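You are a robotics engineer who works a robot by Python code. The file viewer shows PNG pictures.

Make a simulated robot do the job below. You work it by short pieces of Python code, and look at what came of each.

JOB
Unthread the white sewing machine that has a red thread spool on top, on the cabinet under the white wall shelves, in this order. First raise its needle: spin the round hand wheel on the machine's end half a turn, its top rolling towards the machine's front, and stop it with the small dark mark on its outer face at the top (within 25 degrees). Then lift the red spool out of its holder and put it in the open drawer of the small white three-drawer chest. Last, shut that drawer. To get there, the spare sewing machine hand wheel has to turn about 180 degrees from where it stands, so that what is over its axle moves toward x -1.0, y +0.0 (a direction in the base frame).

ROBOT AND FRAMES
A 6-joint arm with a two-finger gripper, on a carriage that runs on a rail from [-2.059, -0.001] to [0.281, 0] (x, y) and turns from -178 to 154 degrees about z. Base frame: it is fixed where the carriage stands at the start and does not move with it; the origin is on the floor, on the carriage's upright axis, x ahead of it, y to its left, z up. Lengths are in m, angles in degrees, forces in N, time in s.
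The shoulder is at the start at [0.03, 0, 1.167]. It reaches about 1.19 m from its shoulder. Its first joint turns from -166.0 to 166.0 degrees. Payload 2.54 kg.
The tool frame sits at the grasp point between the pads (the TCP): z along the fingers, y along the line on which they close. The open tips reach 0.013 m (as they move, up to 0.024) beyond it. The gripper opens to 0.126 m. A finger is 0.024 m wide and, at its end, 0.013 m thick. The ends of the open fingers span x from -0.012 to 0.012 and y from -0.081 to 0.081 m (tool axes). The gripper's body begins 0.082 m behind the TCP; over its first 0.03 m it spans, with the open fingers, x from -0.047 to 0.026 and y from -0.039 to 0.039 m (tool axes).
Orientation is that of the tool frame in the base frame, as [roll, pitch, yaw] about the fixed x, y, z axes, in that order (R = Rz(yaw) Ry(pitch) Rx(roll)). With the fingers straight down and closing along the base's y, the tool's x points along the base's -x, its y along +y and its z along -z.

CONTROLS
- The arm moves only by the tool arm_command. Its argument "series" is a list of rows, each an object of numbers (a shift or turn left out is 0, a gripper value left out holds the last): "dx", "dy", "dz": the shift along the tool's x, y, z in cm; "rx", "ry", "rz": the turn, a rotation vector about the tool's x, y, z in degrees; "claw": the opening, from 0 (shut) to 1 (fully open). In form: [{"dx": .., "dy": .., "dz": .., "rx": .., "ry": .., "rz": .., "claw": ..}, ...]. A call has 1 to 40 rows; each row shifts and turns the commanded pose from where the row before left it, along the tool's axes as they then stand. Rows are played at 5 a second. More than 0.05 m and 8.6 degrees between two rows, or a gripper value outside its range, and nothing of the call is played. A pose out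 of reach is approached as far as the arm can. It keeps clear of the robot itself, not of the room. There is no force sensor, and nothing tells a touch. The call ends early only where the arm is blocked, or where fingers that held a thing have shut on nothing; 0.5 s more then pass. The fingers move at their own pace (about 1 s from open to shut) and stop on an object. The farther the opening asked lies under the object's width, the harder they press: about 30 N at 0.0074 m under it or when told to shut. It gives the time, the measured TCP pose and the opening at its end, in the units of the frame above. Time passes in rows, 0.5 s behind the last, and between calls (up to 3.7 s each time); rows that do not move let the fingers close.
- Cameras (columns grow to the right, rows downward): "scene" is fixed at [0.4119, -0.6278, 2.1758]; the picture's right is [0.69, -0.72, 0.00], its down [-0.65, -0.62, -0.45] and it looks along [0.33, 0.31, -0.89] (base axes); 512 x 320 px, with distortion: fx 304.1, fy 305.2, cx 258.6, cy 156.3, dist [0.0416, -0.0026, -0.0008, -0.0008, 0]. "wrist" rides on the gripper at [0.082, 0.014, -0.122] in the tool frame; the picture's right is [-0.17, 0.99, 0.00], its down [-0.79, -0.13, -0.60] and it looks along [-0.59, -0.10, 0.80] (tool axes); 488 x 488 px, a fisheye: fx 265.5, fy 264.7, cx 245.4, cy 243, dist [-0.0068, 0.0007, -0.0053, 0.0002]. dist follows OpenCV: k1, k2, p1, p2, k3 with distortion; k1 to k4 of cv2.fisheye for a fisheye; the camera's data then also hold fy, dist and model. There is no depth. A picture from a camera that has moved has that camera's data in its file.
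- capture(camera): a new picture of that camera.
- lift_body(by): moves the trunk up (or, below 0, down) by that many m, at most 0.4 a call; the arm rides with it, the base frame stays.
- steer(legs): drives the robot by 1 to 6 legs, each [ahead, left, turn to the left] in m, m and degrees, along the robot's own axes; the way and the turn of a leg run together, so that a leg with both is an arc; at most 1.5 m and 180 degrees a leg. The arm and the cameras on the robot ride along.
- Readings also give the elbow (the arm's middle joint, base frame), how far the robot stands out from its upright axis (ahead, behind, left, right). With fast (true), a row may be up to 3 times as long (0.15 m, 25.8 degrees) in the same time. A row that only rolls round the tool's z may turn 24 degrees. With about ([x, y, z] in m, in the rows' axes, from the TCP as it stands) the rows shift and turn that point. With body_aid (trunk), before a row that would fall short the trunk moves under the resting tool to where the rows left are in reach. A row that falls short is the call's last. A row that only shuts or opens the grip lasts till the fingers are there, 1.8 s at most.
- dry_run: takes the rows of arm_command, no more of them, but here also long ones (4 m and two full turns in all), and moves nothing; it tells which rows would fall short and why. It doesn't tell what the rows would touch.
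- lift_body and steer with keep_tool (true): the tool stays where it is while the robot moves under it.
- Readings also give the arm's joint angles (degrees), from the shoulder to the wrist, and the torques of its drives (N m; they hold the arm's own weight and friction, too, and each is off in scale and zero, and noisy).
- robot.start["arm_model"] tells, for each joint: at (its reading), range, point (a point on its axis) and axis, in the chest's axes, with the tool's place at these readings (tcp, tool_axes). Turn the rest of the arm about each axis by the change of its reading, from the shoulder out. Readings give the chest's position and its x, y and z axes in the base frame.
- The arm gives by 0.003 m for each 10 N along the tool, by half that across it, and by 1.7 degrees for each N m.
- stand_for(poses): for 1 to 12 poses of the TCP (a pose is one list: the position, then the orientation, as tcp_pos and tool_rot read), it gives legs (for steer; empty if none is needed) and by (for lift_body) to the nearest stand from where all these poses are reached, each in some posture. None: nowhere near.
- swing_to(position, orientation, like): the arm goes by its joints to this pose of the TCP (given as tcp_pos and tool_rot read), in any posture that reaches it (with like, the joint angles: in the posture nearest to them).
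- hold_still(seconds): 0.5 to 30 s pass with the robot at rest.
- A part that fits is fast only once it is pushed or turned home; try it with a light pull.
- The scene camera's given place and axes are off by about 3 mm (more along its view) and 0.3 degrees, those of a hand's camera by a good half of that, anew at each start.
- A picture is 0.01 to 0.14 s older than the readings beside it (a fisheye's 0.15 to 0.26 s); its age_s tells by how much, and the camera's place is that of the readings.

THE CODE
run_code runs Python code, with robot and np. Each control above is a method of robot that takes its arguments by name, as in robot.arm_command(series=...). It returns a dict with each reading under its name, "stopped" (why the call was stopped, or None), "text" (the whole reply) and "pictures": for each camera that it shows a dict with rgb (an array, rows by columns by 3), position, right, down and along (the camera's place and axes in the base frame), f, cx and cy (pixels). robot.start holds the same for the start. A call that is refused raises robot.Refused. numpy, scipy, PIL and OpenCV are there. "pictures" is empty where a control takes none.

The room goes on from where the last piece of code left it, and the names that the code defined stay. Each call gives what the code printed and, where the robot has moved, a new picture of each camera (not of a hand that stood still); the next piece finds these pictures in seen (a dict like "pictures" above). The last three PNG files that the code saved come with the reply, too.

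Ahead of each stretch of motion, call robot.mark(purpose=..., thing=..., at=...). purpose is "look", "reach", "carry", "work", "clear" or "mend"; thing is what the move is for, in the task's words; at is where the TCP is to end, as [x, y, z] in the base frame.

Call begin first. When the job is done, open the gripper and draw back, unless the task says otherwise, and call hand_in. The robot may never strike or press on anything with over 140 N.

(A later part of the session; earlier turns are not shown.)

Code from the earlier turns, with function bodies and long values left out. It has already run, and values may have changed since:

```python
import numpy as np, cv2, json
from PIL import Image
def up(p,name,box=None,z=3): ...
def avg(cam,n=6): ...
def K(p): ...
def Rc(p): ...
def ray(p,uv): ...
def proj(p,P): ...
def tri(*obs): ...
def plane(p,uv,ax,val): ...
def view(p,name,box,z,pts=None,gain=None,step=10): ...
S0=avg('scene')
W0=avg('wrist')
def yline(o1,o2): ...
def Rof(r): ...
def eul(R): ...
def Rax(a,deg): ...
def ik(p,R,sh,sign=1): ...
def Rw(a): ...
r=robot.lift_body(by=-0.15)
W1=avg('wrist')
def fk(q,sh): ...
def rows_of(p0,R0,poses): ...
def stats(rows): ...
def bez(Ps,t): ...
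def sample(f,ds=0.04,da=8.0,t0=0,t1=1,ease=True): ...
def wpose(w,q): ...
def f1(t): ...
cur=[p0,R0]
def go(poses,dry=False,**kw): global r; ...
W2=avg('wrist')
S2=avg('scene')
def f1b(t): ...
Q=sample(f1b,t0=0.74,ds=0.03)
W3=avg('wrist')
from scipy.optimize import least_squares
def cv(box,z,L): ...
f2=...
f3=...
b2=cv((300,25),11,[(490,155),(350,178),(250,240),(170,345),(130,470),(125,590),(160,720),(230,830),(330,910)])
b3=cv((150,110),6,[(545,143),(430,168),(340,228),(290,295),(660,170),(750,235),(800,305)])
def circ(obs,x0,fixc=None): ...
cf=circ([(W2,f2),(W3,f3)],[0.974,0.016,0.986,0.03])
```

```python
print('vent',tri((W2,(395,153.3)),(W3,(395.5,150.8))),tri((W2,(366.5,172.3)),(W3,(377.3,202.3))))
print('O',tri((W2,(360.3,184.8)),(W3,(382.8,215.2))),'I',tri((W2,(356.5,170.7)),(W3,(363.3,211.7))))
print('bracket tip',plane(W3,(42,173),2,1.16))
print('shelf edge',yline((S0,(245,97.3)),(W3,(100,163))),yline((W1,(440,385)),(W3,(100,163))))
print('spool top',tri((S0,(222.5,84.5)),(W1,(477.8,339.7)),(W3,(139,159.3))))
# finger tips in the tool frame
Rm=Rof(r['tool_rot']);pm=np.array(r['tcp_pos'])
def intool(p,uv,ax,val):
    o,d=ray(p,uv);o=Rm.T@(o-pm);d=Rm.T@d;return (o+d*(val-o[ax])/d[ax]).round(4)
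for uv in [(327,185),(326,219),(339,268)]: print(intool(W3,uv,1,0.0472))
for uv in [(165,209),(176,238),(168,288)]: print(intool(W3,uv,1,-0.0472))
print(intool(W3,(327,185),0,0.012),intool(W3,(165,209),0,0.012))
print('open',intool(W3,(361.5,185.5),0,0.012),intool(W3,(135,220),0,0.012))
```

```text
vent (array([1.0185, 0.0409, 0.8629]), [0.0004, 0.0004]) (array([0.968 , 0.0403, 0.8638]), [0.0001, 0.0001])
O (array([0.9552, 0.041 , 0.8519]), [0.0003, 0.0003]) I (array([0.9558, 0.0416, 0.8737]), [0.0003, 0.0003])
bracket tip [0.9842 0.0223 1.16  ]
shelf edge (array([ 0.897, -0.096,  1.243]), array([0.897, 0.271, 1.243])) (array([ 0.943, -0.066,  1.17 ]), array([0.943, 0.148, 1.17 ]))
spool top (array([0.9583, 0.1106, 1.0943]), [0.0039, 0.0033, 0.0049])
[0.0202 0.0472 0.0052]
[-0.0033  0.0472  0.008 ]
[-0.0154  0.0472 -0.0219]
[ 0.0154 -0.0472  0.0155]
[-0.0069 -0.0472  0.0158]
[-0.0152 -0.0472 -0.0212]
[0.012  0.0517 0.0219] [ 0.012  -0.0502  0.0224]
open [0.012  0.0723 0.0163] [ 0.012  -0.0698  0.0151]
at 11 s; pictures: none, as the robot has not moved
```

```python
cur[0]=cur[0]+[0,-0.0005,-0.0017]
G=np.array([0.976,0.0148,0.9873])
a=cur[0].copy()
Q=[]
for u,v in [(0.25,0.6),(0.6,1),(0.87,1),(1,1)]:
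    Q.append((a+(G-a)*[v,u,v],Rw(15)))
Q+=[(G,Rw(15),0.47)]
robot.mark(purpose='reach',thing='sewing machine hand wheel',at=G.tolist())
go(Q)
W4=avg('wrist',3);view(W4,'a.png',(130,130,380,350),5,gain=(0,170))
```

```text
(5, np.float64(1.6963626528546305), np.float64(0.03738047618744309))
clock: 13.6
tcp_pos: [0.9745, 0.0138, 0.9906]
tool_rot: [-90.0, -15.2, 0.1]
gripper_width: 0.0673
joint angles: [16.4, 55.8, 0.0, 132.5, 89.9, 106.8, 165.0]
joint torques: [-2.17, -23.12, 0.22, -6.85, -3.39, -0.86, 0.09]
elbow: [0.5877, -0.1049, 1.2711]
joints allow a turn about the tool's z of: [0.0, -330.0]
trunk travel left (down, up): [-0.238, 0.252]
robot x, y, heading: [0.2023, -0.0001, -0.2]
stands out: [0.879, 2.493, 0.304, 0.261]
chest position: [0.2027, 0.0005, 1.0176]
chest axes: [[1.0, -0.0054, 0.0008], [0.0054, 1.0, 0.0003], [-0.0008, -0.0003, 1.0]] 
stopped None
err [-0.0015 -0.001   0.0033] [ 0.  -0.2  0.1]
at 14 s; pictures: scene, wrist, a.png
```

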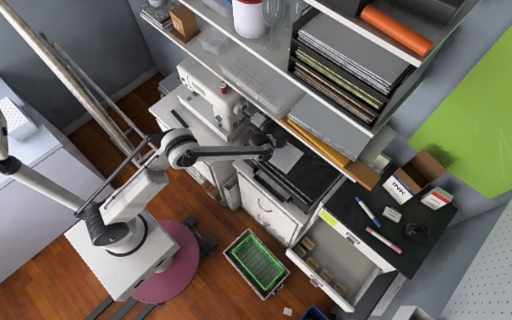

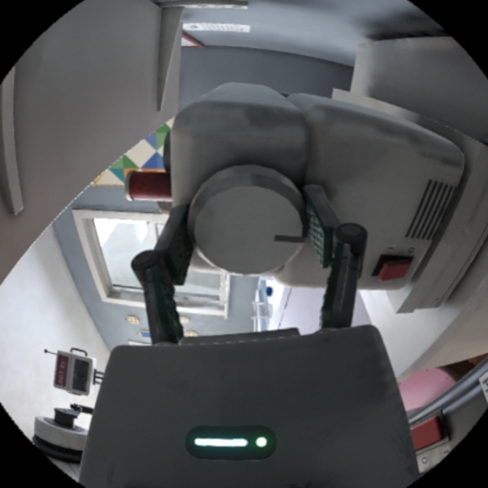

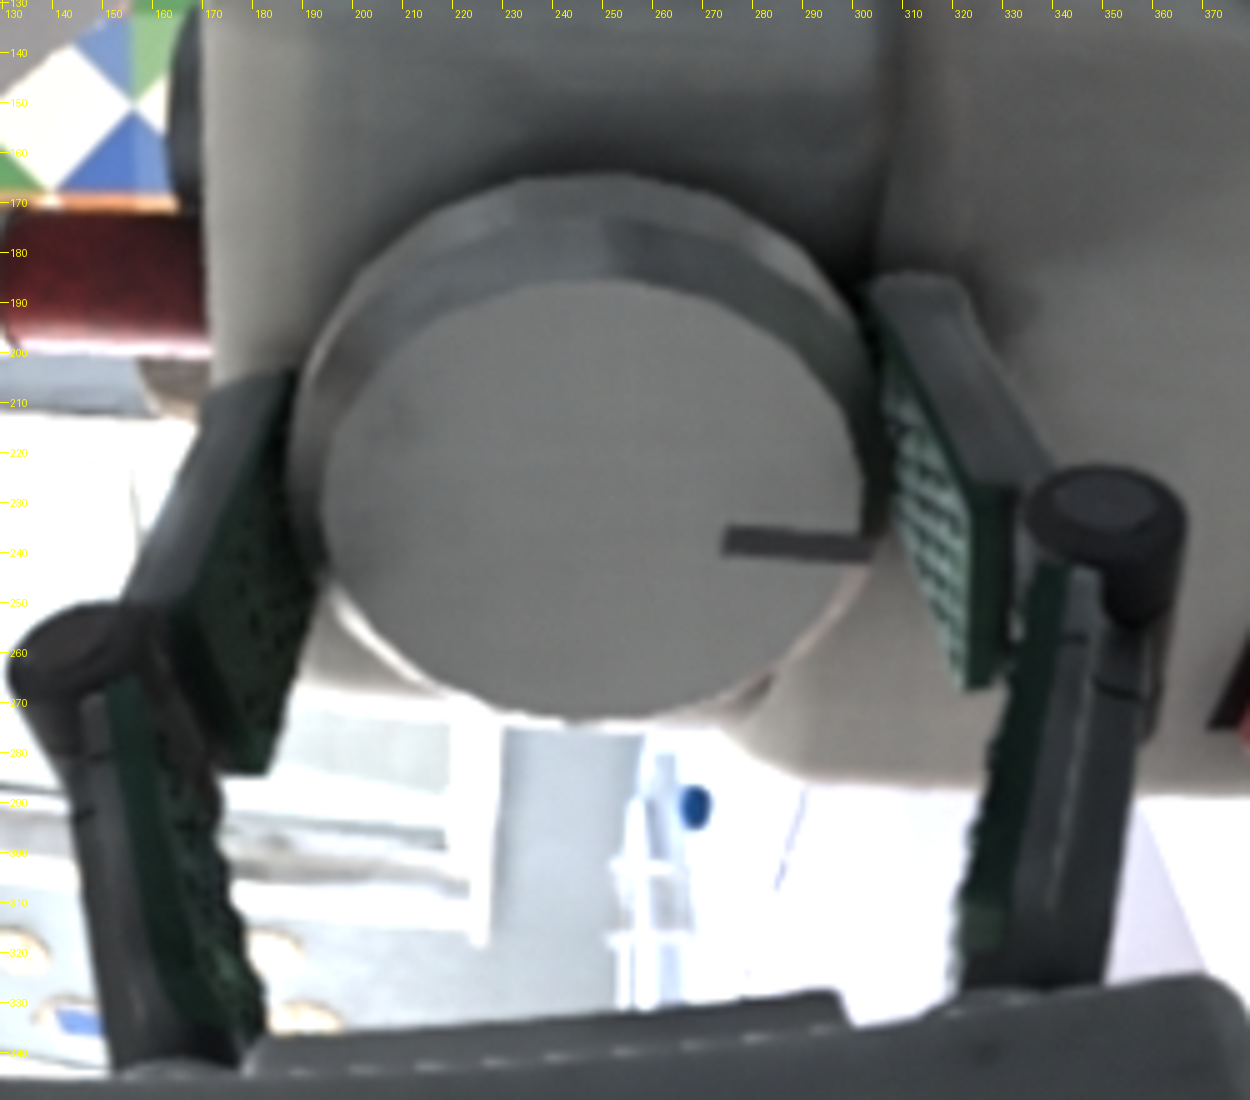

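```python
f4=cv((130,130),5,[(590,279),(480,295),(395,345),(340,420),(322,500),(345,600),(410,668),(500,708),(600,720),(700,706),(790,655),(862,490),(838,405),(780,335),(700,295)])
circ([(W2,f2),(W4,f4)],cf);circ([(W2,f2),(W3,f3),(W4,f4)],cf)
X=np.array([plane(W4,uv,1,0.0176) for uv in f4]);q=least_squares(lambda x:np.hypot(X[:,0]-x[0],X[:,2]-x[1])-x[2],[.97,.98,.03]);print(q.x)
print(plane(W4,(273.8,237.3),1,0.0173),plane(W4,(303,239),1,0.0173))
Rm=Rof(r['tool_rot']);pm=np.array(r['tcp_pos'])
print('cam in tool',Rm.T@(W4['position']-pm))
print('centre in tool',Rm.T@(np.array([q.x[0],0.0176,q.x[1]])-pm))
for a_,b_,x in [((303.5,185),(188,203),0.012),((323,266.5),(182.5,284),-0.012),((350.5,229),(143,258),0.014),((324,226),(165,251.5),0.012)]:
    print(intool(W4,a_,0,x),intool(W4,b_,0,x))
```

```text
[0.9723 0.0122 0.9894 0.0304] 0.47
[0.9742 0.014  0.9886 0.0308] 2.19
[0.96867706 0.98935466 0.03157993]
[0.9684 0.0173 0.9742] [0.9689 0.0173 0.9565]
cam in tool [ 0.08082045  0.01294304 -0.12234223]
centre in tool [-0.00593934 -0.00032319  0.00381016]
[0.012  0.0366 0.0218] [ 0.012  -0.0348  0.0214]
[-0.012   0.037  -0.0249] [-0.012  -0.037  -0.0248]
[ 0.014   0.0477 -0.0316] [ 0.014  -0.0471 -0.0319]
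[ 0.012   0.0375 -0.0238] [ 0.012  -0.0377 -0.0264]
at 14 s; pictures: none, as the robot has not moved
```

```python
known=[[1.0185,0.0409,0.8629],[0.968,0.0403,0.8638],[0.9552,0.041,0.8519],[0.9558,0.0416,0.8737]]
print(proj(W4,np.array(known)))
for W in (W0,W1,W2,W3,W4): print(W['position'],W['right'],W['along'])
view(W4,'a.png',(365,165,475,290),10,known,gain=(0,110))
for uv in [(262,283.5),(70.5,201.5),(154.5,126.5),(217.5,303)]:
    o,d=ray(W3,uv);print(uv,[proj(W4,o+d*t).round(1).tolist() for t in (1.3,2,3)])
view(W4,'b.png',(50,100,300,350),5,gain=(0,255))
S4=avg('scene')
im=np.hstack([S0['rgb'][50:160,170:290],S4['rgb'][50:160,170:290]]);Image.fromarray(im.astype(np.uint8)).resize((1680,770),Image.BICUBIC).save('c.png')
```

```text
[[432.31099253 173.7863709 ]
 [407.78927061 232.14433611]
 [411.91889858 245.68525597]
 [391.74032309 242.66425901]]
[ 0.191  -0.3962  1.4569] [ 0.1656  0.9862 -0.0015] [ 0.5896 -0.1002 -0.8015]
[ 0.3924 -0.3961  1.3076] [ 0.1718  0.9851 -0.0021] [ 0.5893 -0.1044 -0.8012]
[ 0.838  -0.184   1.0705] [ 0.8314 -0.28   -0.4799] [-0.1257  0.7465 -0.6533]
[ 1.0575 -0.1536  0.9923] [ 0.095  -0.0042 -0.9954] [-0.6007  0.7972 -0.0607]
[ 1.0561 -0.1084  0.9993] [ 0.0949 -0.001  -0.9954] [-0.5955  0.8013 -0.0575]
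(262, 283.5) [[[264.6, 292.0]], [[263.9, 289.6]], [[263.5, 288.2]]]
(70.5, 201.5) [[[67.5, 207.5]], [[68.9, 205.8]], [[69.7, 204.7]]]
(154.5, 126.5) [[[153.9, 129.9]], [[154.5, 129.3]], [[154.8, 128.9]]]
(217.5, 303) [[[218.9, 311.9]], [[218.6, 309.3]], [[218.4, 307.8]]]
at 14 s; pictures: a.png, b.png, c.png
```

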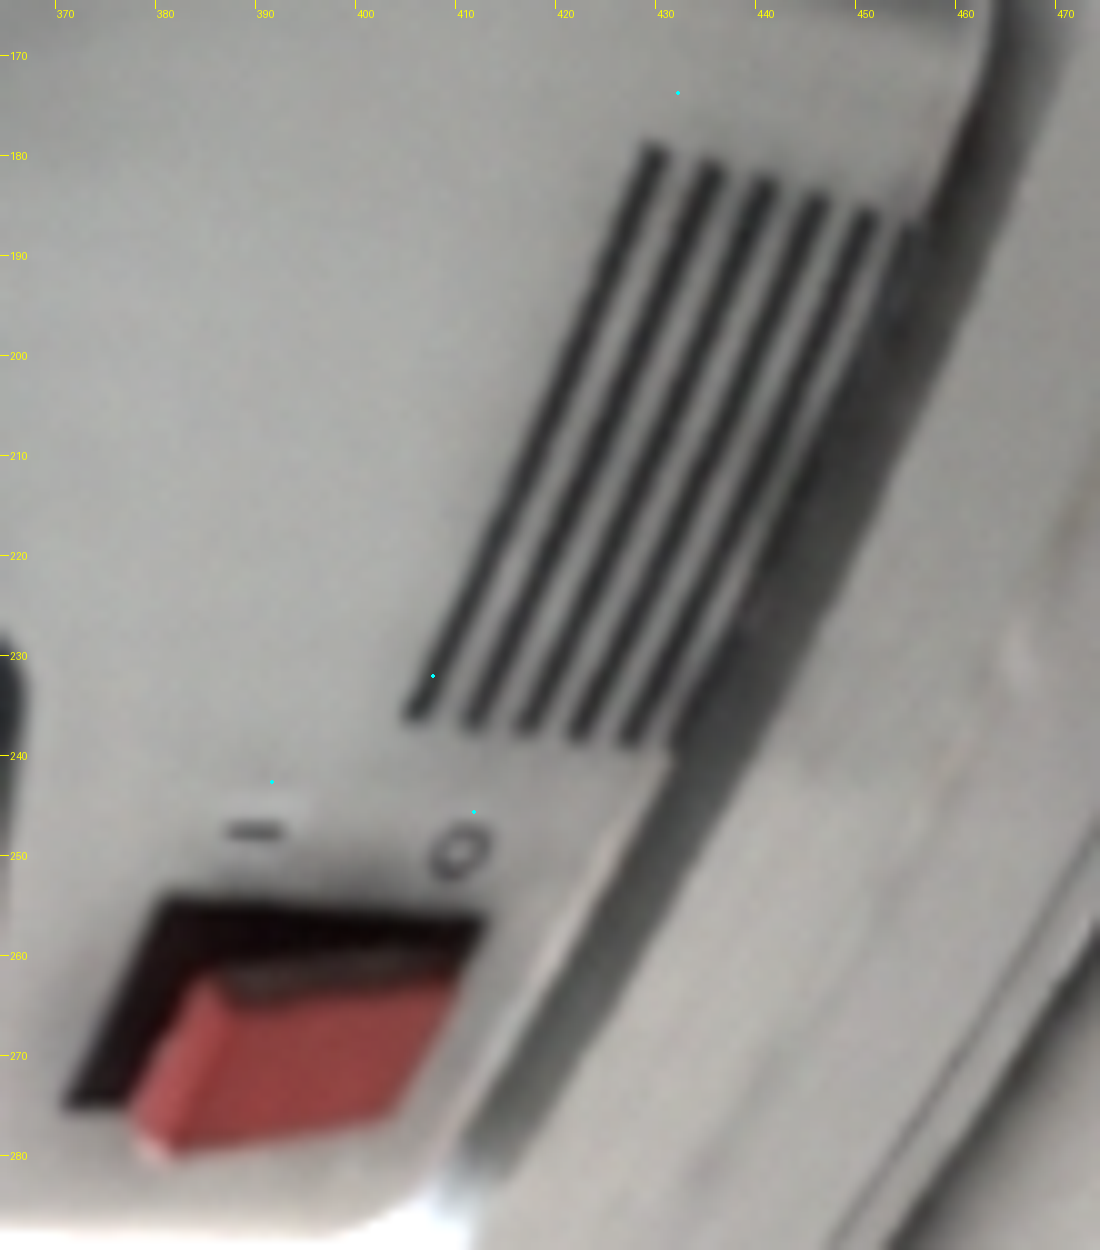

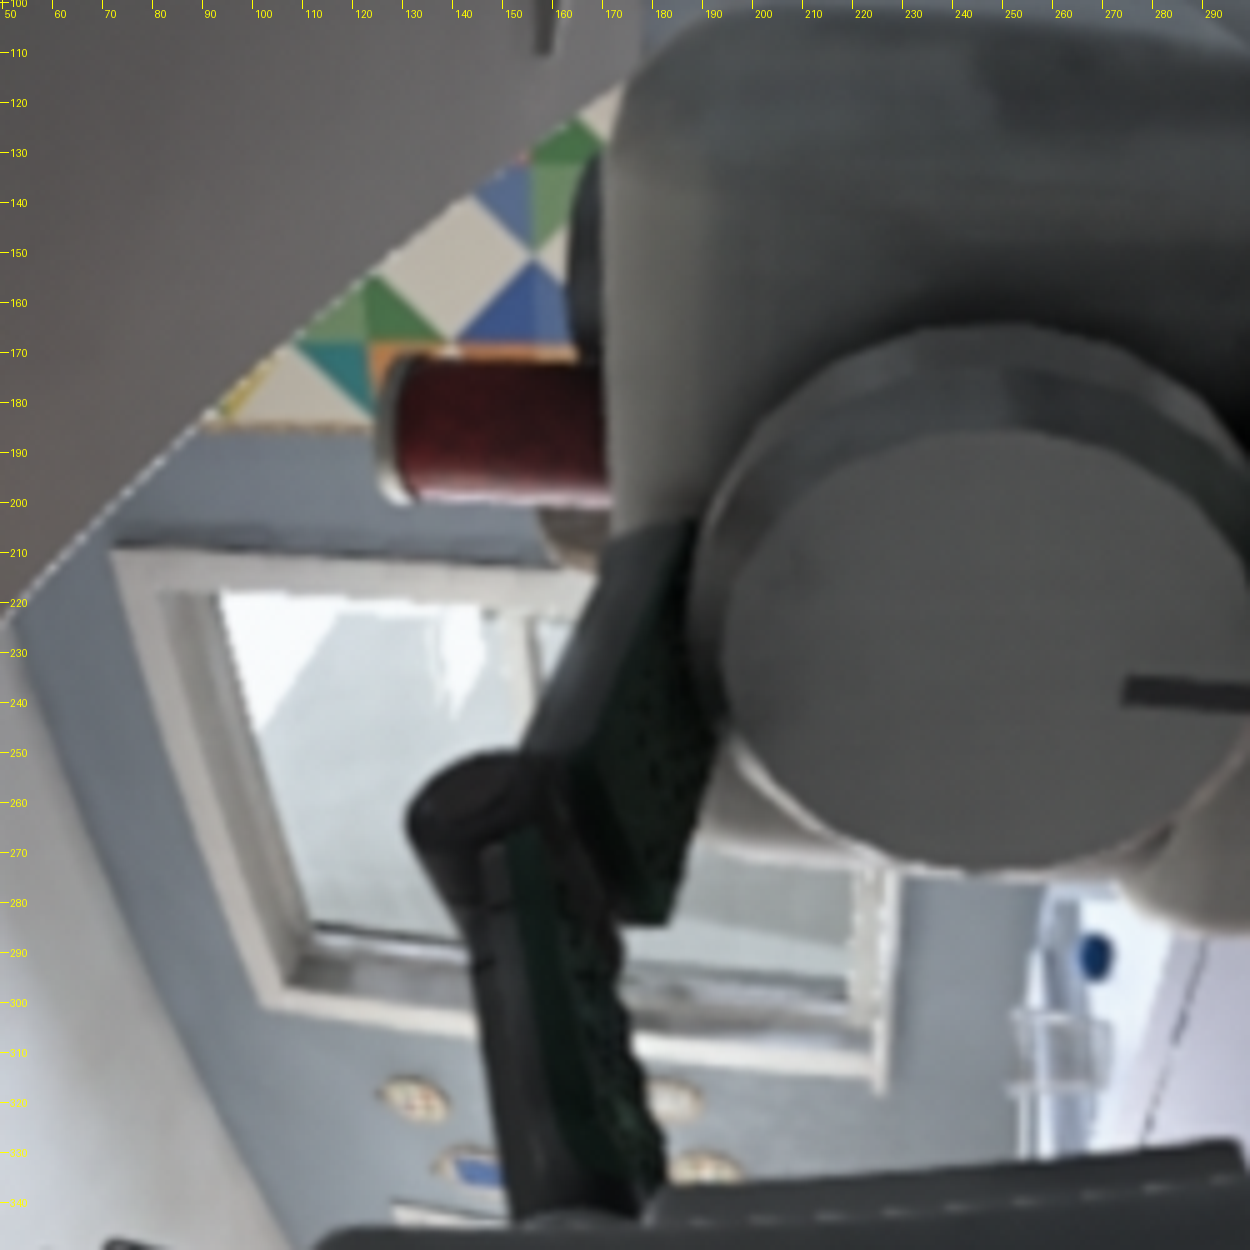

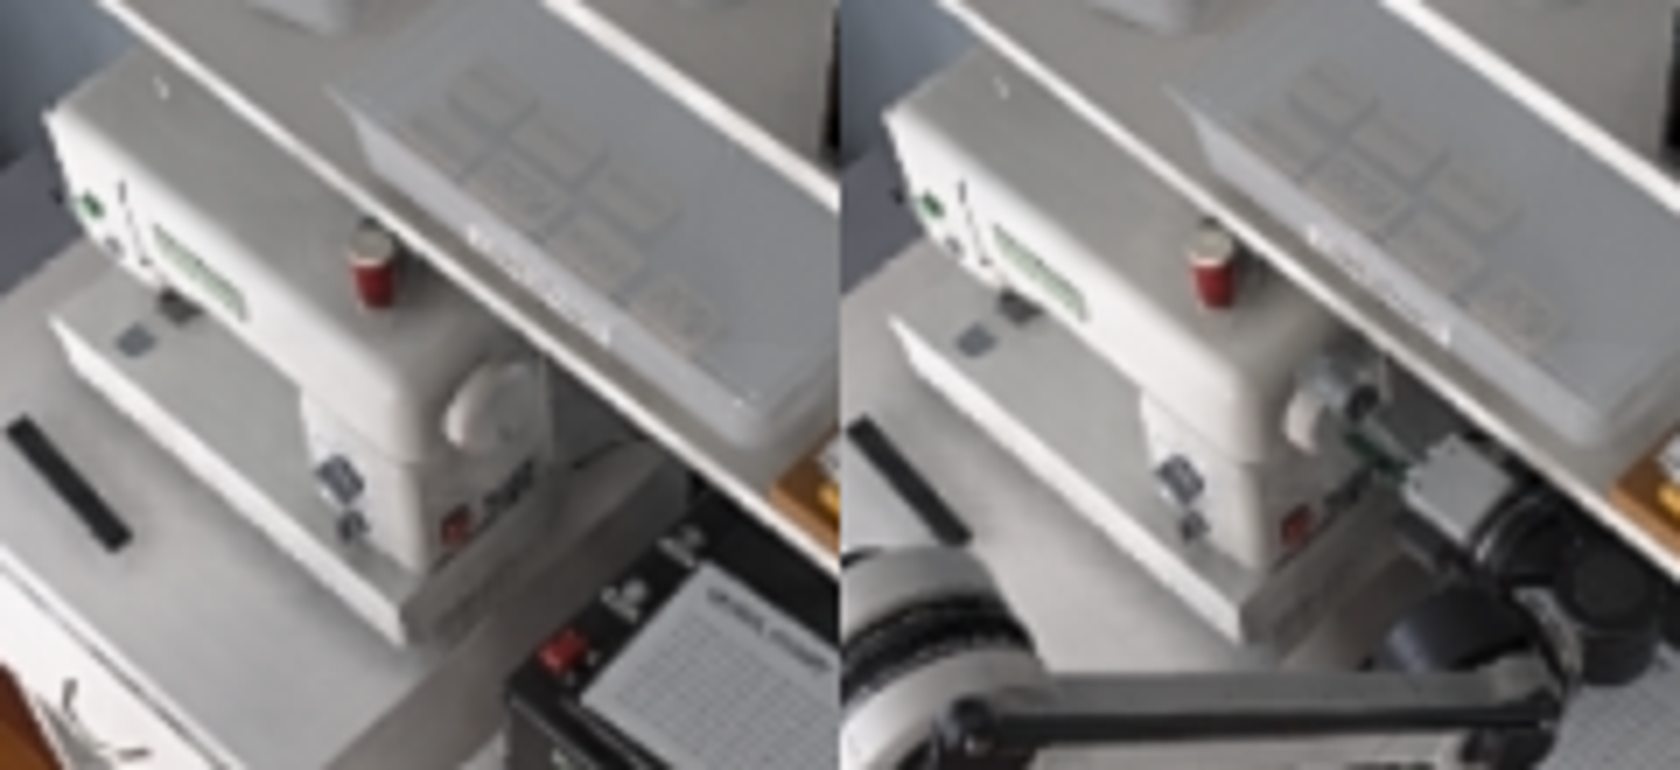

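```python
AX=np.array([0.9723,0.0136,0.9894]);off=np.array([-0.003,0,0])
def wp(a): return (AX-Rw(a)@off,Rw(a))
robot.mark(purpose='work',thing='sewing machine hand wheel',at=wp(195)[0].round(4).tolist())
go([wp(a) for a in (20,31,44,57,70,83,96,105)])
W5=avg('wrist',3);view(W5,'a.png',(130,130,380,350),5,gain=(0,170))
view(W5,'b.png',(130,0,380,170),5,gain=(0,200))
```

```text
(8, np.float64(0.34628410301369594), np.float64(13.0))
clock: 15.6
tcp_pos: [0.9707, 0.0137, 0.9926]
tool_rot: [90.5, -75.1, 179.6]
gripper_width: 0.0673
joint angles: [16.5, 55.3, 0.0, 132.6, 89.8, 107.0, 75.1]
joint torques: [-0.92, -25.19, 0.62, -12.85, 1.62, 0.61, 0.19]
elbow: [0.5865, -0.1057, 1.2726]
joints allow a turn about the tool's z of: [90.0, -240.0]
trunk travel left (down, up): [-0.238, 0.252]
robot x, y, heading: [0.2022, -0.0001, -0.2]
stands out: [0.825, 2.493, 0.304, 0.261]
chest position: [0.2034, -0.0006, 1.0172]
chest axes: [[1.0, -0.0053, 0.0002], [0.0053, 1.0, 0.0001], [-0.0002, -0.0001, 1.0]] 
stopped None
err [-0.0008  0.0001  0.0003] [-0.13  0.1   0.08]
at 16 s; pictures: scene, wrist, a.png, b.png
```

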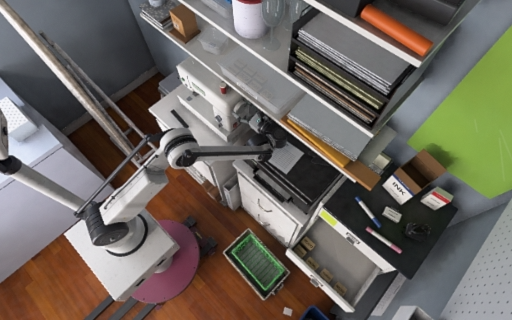

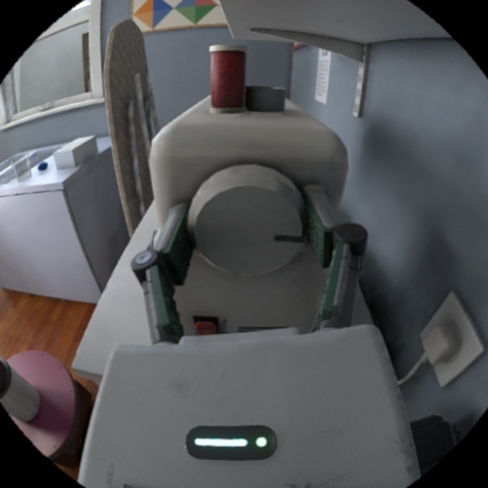

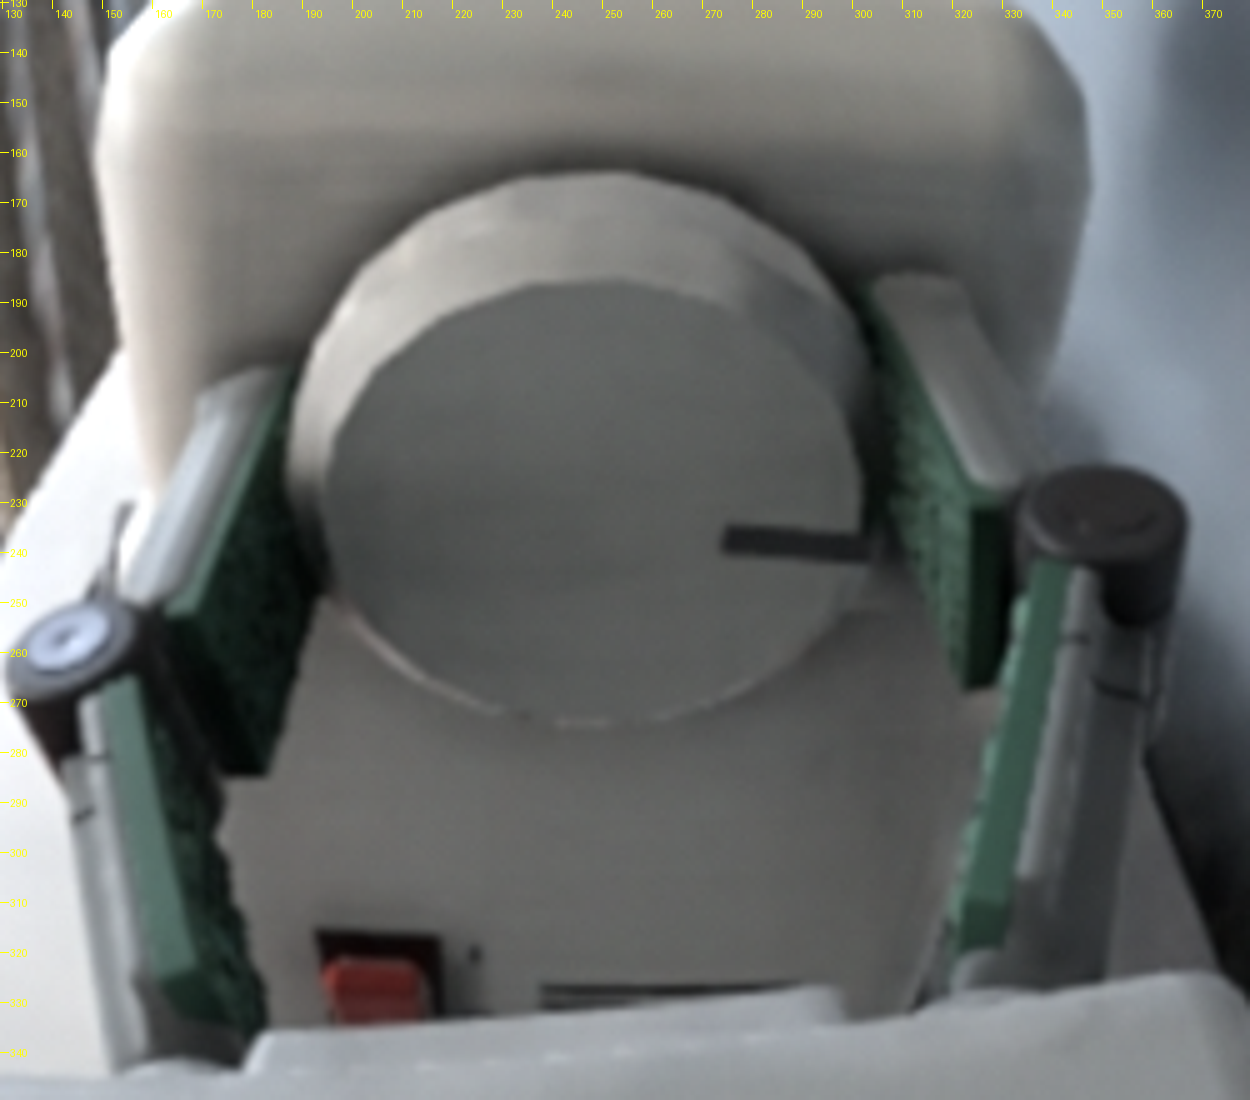

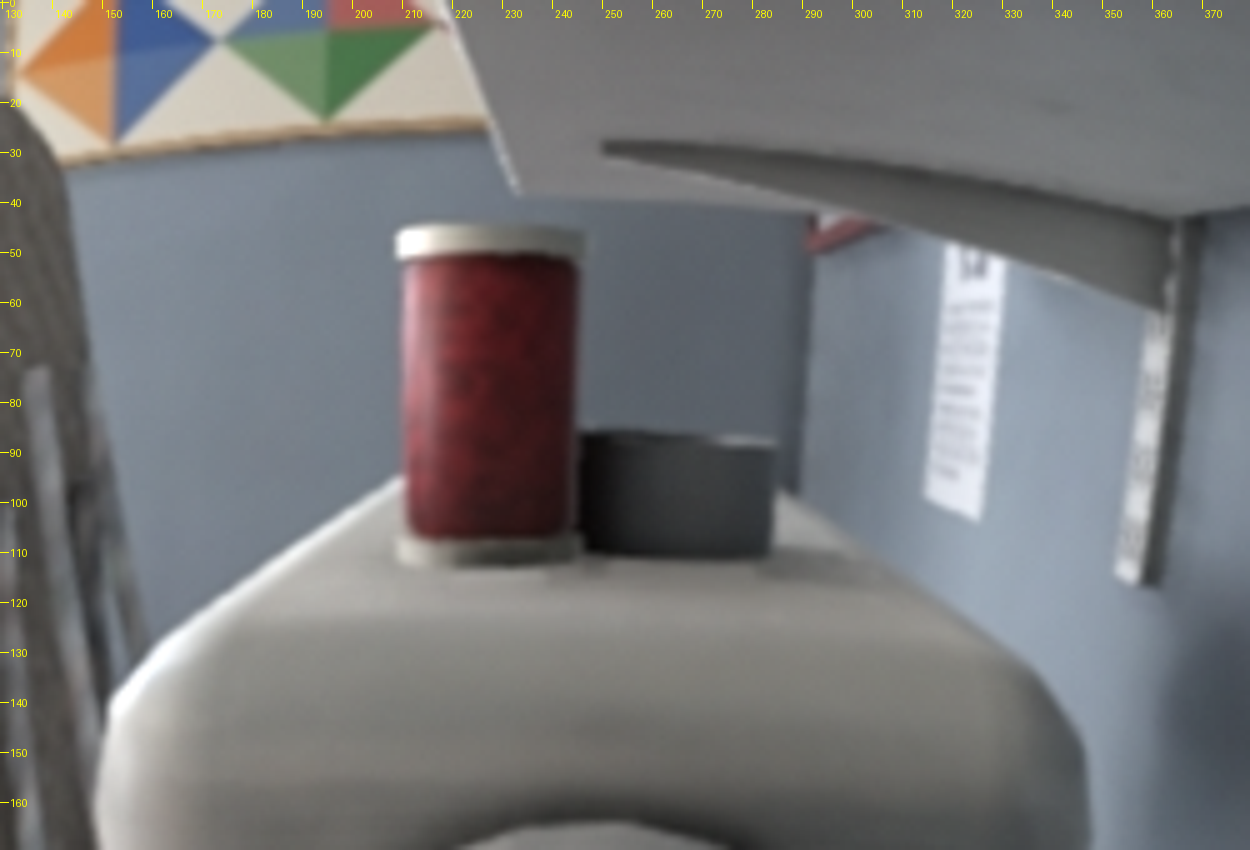

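```python
Q=[wp(a) for a in (113,126,139,152,165,178,189,195)]
t=robot.dry_run(series=rows_of(cur[0],cur[1],Q))['text'];print(t)
if 'every row' in t:
    go(Q)
    W6=avg('wrist',3);view(W6,'a.png',(100,80,420,350),4,gain=(0,220))
```

```text
every row is in reach
(8, np.float64(0.0679377656388551), np.float64(13.0))
clock: 17.6
tcp_pos: [0.969, 0.0125, 0.9896]
tool_rot: [90.2, 14.9, -179.7]
gripper_width: 0.0673
joint angles: [16.5, 55.5, 0.0, 133.0, 89.9, 107.1, -14.9]
joint torques: [-0.57, -26.52, 0.02, -10.65, -1.11, -1.66, 0.2]
elbow: [0.5849, -0.1084, 1.2714]
joints allow a turn about the tool's z of: [180.0, -150.0]
trunk travel left (down, up): [-0.238, 0.252]
robot x, y, heading: [0.2023, -0.0001, -0.2]
stands out: [0.817, 2.493, 0.304, 0.261]
chest position: [0.2033, -0.0006, 1.0172]
chest axes: [[1.0, -0.0053, 0.0003], [0.0053, 1.0, 0.0001], [-0.0003, -0.0001, 1.0]] 
stopped None
err [-0.0004 -0.0011  0.001 ] [-0.19  0.1   0.25]
at 18 s; pictures: scene, wrist, a.png
```

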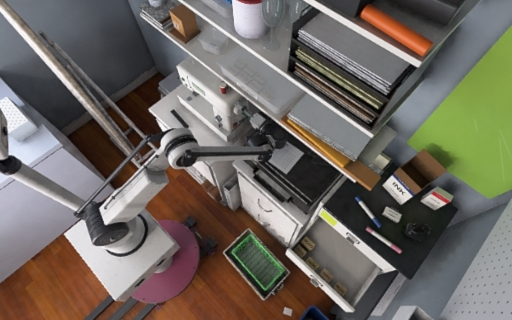

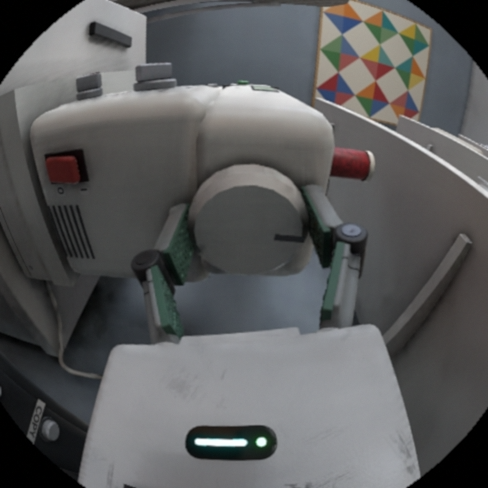

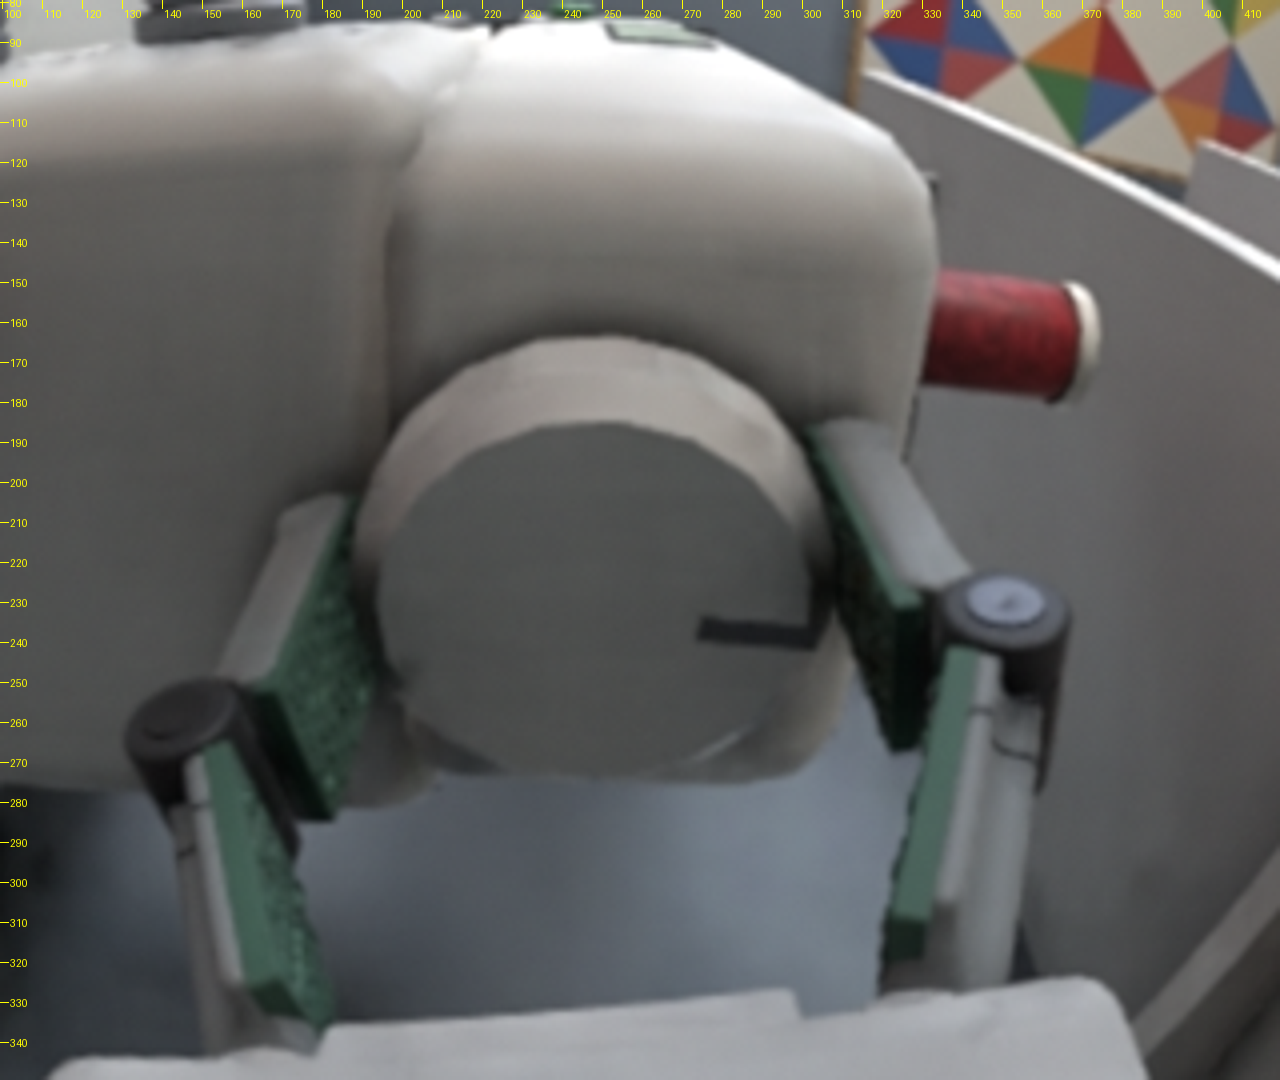

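```python
a_,b_=plane(W6,(273.8,236.7),1,0.013),plane(W6,(303,238.7),1,0.013);d=b_-a_;print(a_,b_,'mark angle from top',np.degrees(np.arctan2(d[0],d[2])))
print('spool top flange',tri((W5,(227.3,47)),(W6,(367.5,165)),(W4,(130,185)),(W3,(139.5,159.3))))
print('spool top flange',tri((S0,(222.5,84.5)),(W1,(477.8,339.7)),(W5,(227.3,47)),(W6,(367.5,165)),(W3,(139.5,159.3))))
for uv in [(208.3,47.5),(246,48),(227,44),(227,111),(247,86),(284,88),(284,110)]: print(uv,plane(W5,uv,1,0.111))
print('shelf corner',tri((W5,(233,38)),(W6,(315.5,97.5)),(W2,(173.5,20.5)),(S0,(140.5,16.5))))
print('shelf edge',yline((W5,(222,12)),(W6,(400,139.5))),yline((W4,(80,193)),(W6,(400,139.5))),yline((W3,(100,163)),(W6,(400,139.5))))
print('bracket',tri((W3,(42,173)),(W6,(465,238))))
```

```text
[0.971  0.013  1.0058] [0.9707 0.013  1.0229] mark angle from top -1.0050860052540769
spool top flange (array([0.9504, 0.1182, 1.1015]), [0.0065, 0.0032, 0.0022, 0.0078])
spool top flange (array([0.9522, 0.1084, 1.0971]), [0.0014, 0.0054, 0.0064, 0.0052, 0.0095])
(208.3, 47.5) [0.9309 0.111  1.0962]
(246, 48) [0.9599 0.111  1.0974]
(227, 44) [0.9451 0.111  1.0998]
(227, 111) [0.9496 0.111  1.0432]
(247, 86) [0.9637 0.111  1.0656]
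(284, 88) [0.9928 0.111  1.0675]
(284, 110) [0.9953 0.111  1.0489]
shelf corner (array([0.9253, 0.6188, 1.1762]), [0.0071, 0.0052, 0.0141, 0.0026])
shelf edge (array([0.923, 0.258, 1.162]), array([0.923, 0.162, 1.162])) (array([0.927, 0.139, 1.181]), array([0.927, 0.191, 1.181])) (array([0.929, 0.186, 1.192]), array([0.929, 0.207, 1.192]))
bracket (array([0.9729, 0.0423, 1.1858]), [0.0051, 0.0051])
at 18 s; pictures: none, as the robot has not moved
```

```python
def tang(obs,x0):
    def res(x):
        o=[]
        for p,uv,sg in obs:
            a,d=ray(p,uv);n=np.array([-d[1],d[0]])/np.hypot(d[0],d[1]);o.append(n@(x[:2]-a[:2])-sg*x[2])
        return np.array(o)
    q=least_squares(res,x0);print(q.x.round(4),(q.fun*1000).round(1))
tang([(W2,(250,18),-1),(W2,(273,10),1),(W5,(210,80),-1),(W5,(244.8,80),1),(W3,(155,170.7),-1),(W3,(155,148),1),(W4,(150,200),-1),(W4,(150,171),1),(W6,(350,147.5),-1),(W6,(348,177),1),(W1,(477.5,329),-1),(W1,(470,334),1)],[.95,.11,.014])
tang([(W2,(250,18),-1),(W2,(273,10),1),(W3,(155,170.7),-1),(W3,(155,148),1)],[.95,.11,.014])
tang([(W2,(297,13),1),(W5,(284,98),1),(W4,(168,130),1),(W3,(175,113),1),(W1,(466,334),1),(W5,(242,98),-1)],[.98,.12,.018])
view(W5,'a.png',(195,35,300,125),12,gain=(0,170))
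view(S0,'b.png',(208,72,238,102),30,gain=(20,190),step=5)
view(W0,'c.png',(415,315,445,345),30,gain=(20,190),step=5)
```

```text
[0.954  0.1091 0.0131] [ 3.4  3.3 -6.3 -5.6  8.4  7.  -1.7 -0.8 -5.5 -4.5  3.   1.7]
[0.96   0.1151 0.013 ] [-0.4  0.4  0.4 -0.4]
[0.9816 0.1289 0.0213] [ 1.7 -6.5 -2.2  6.4  0.9  0.2]
at 18 s; pictures: a.png, b.png, c.png
```

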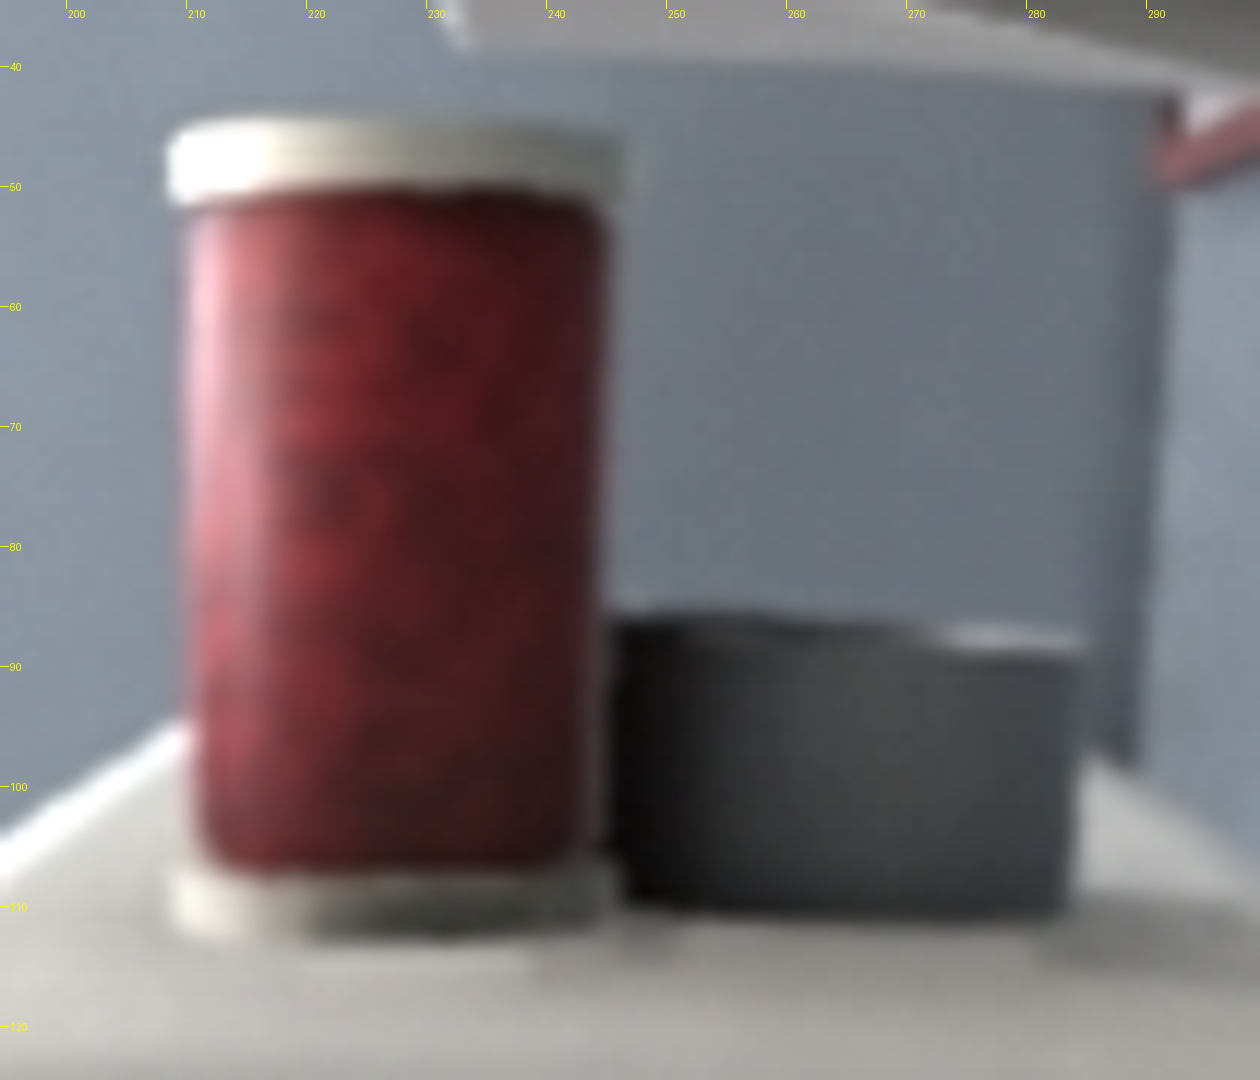

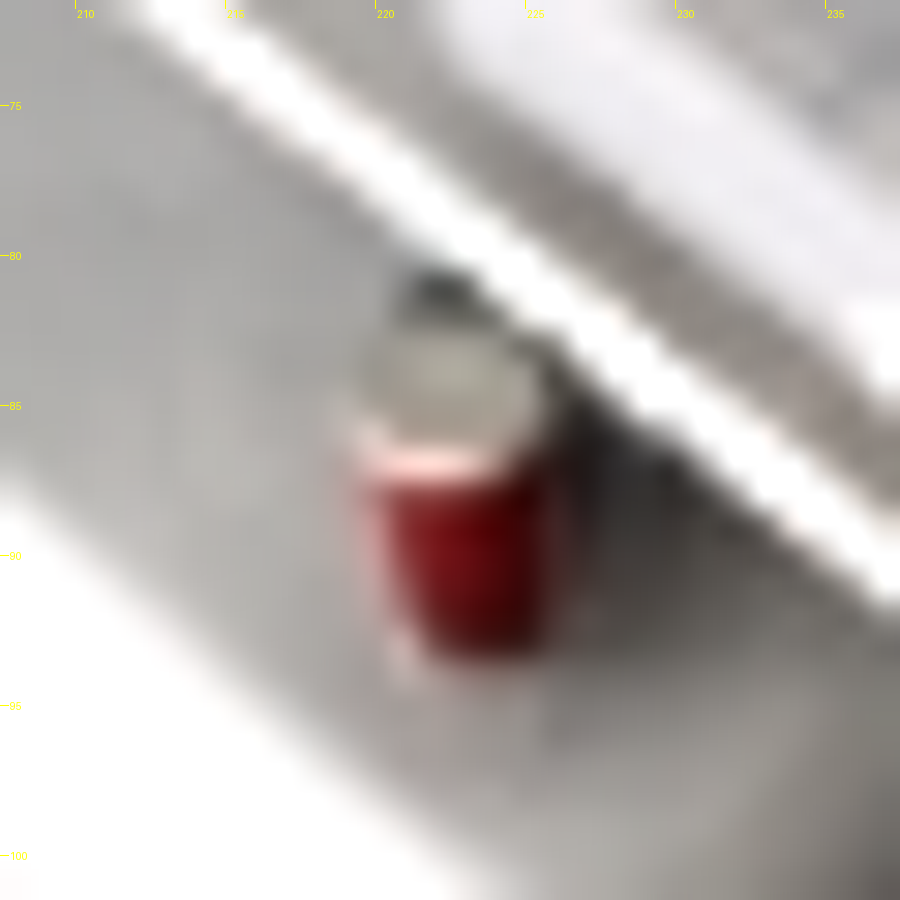

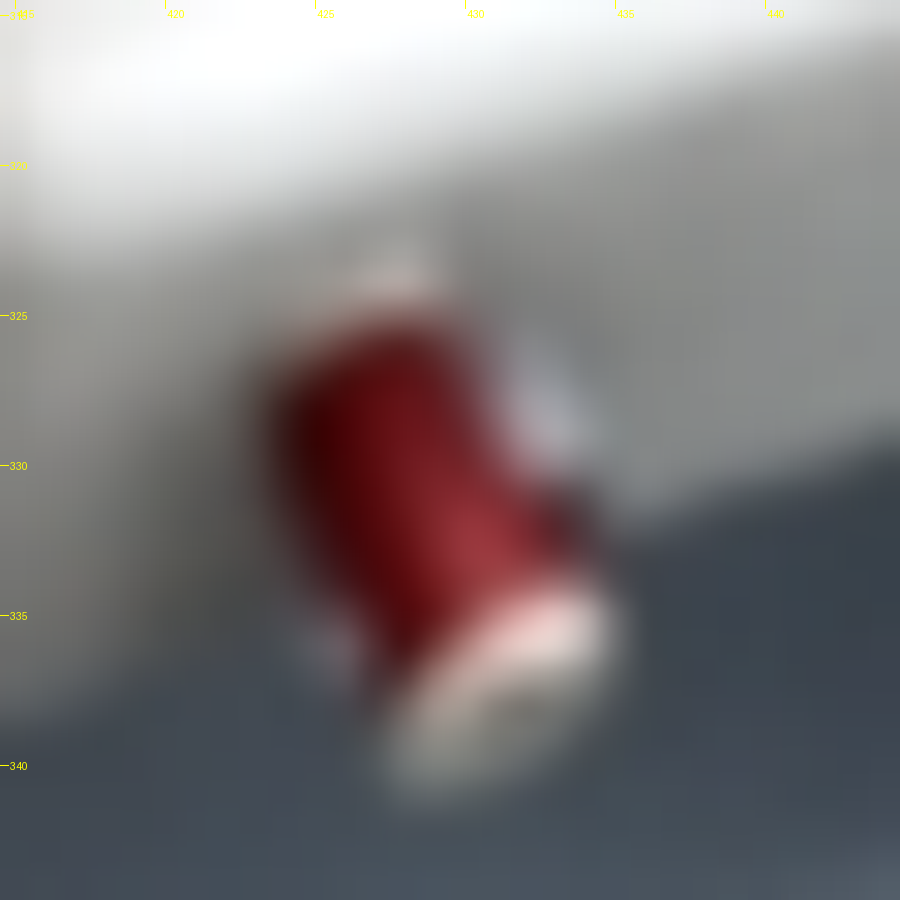

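```python
S6=avg('scene')
def shift(A,B,box):
    a=A['rgb'][box[1]:box[3],box[0]:box[2]].mean(2).astype(np.float32);b=B['rgb'][box[1]:box[3],box[0]:box[2]].mean(2).astype(np.float32)
    c,M=cv2.findTransformECC(a,b,np.eye(2,3,dtype=np.float32),cv2.MOTION_TRANSLATION,(3,100,1e-6),None,1);return round(c,3),M[:,2].round(2)
for nm,box in dict(spool=(214,83,227,98),dials=(210,110,226,130),head=(176,70,208,98),bar=(166,106,194,134),box=(220,225,290,300)).items(): print(nm,shift(S0,S4,box),shift(S0,S6,box))
view(W6,'a.png',(30,140,130,270),9,known,gain=(0,130))
```

```text
spool (0.992, array([0.14, 0.01], dtype=float32)) (0.992, array([0.15, 0.02], dtype=float32))
dials (0.991, array([0.03, 0.04], dtype=float32)) (0.991, array([0.03, 0.04], dtype=float32))
head (0.995, array([0.02, 0.01], dtype=float32)) (0.994, array([-0.  , -0.02], dtype=float32))
bar (0.73, array([-0.15, -0.26], dtype=float32)) (0.742, array([-0.05, -0.14], dtype=float32))
box (0.995, array([0.02, 0.02], dtype=float32)) (0.995, array([0.02, 0.02], dtype=float32))
at 18 s; pictures: a.png
```

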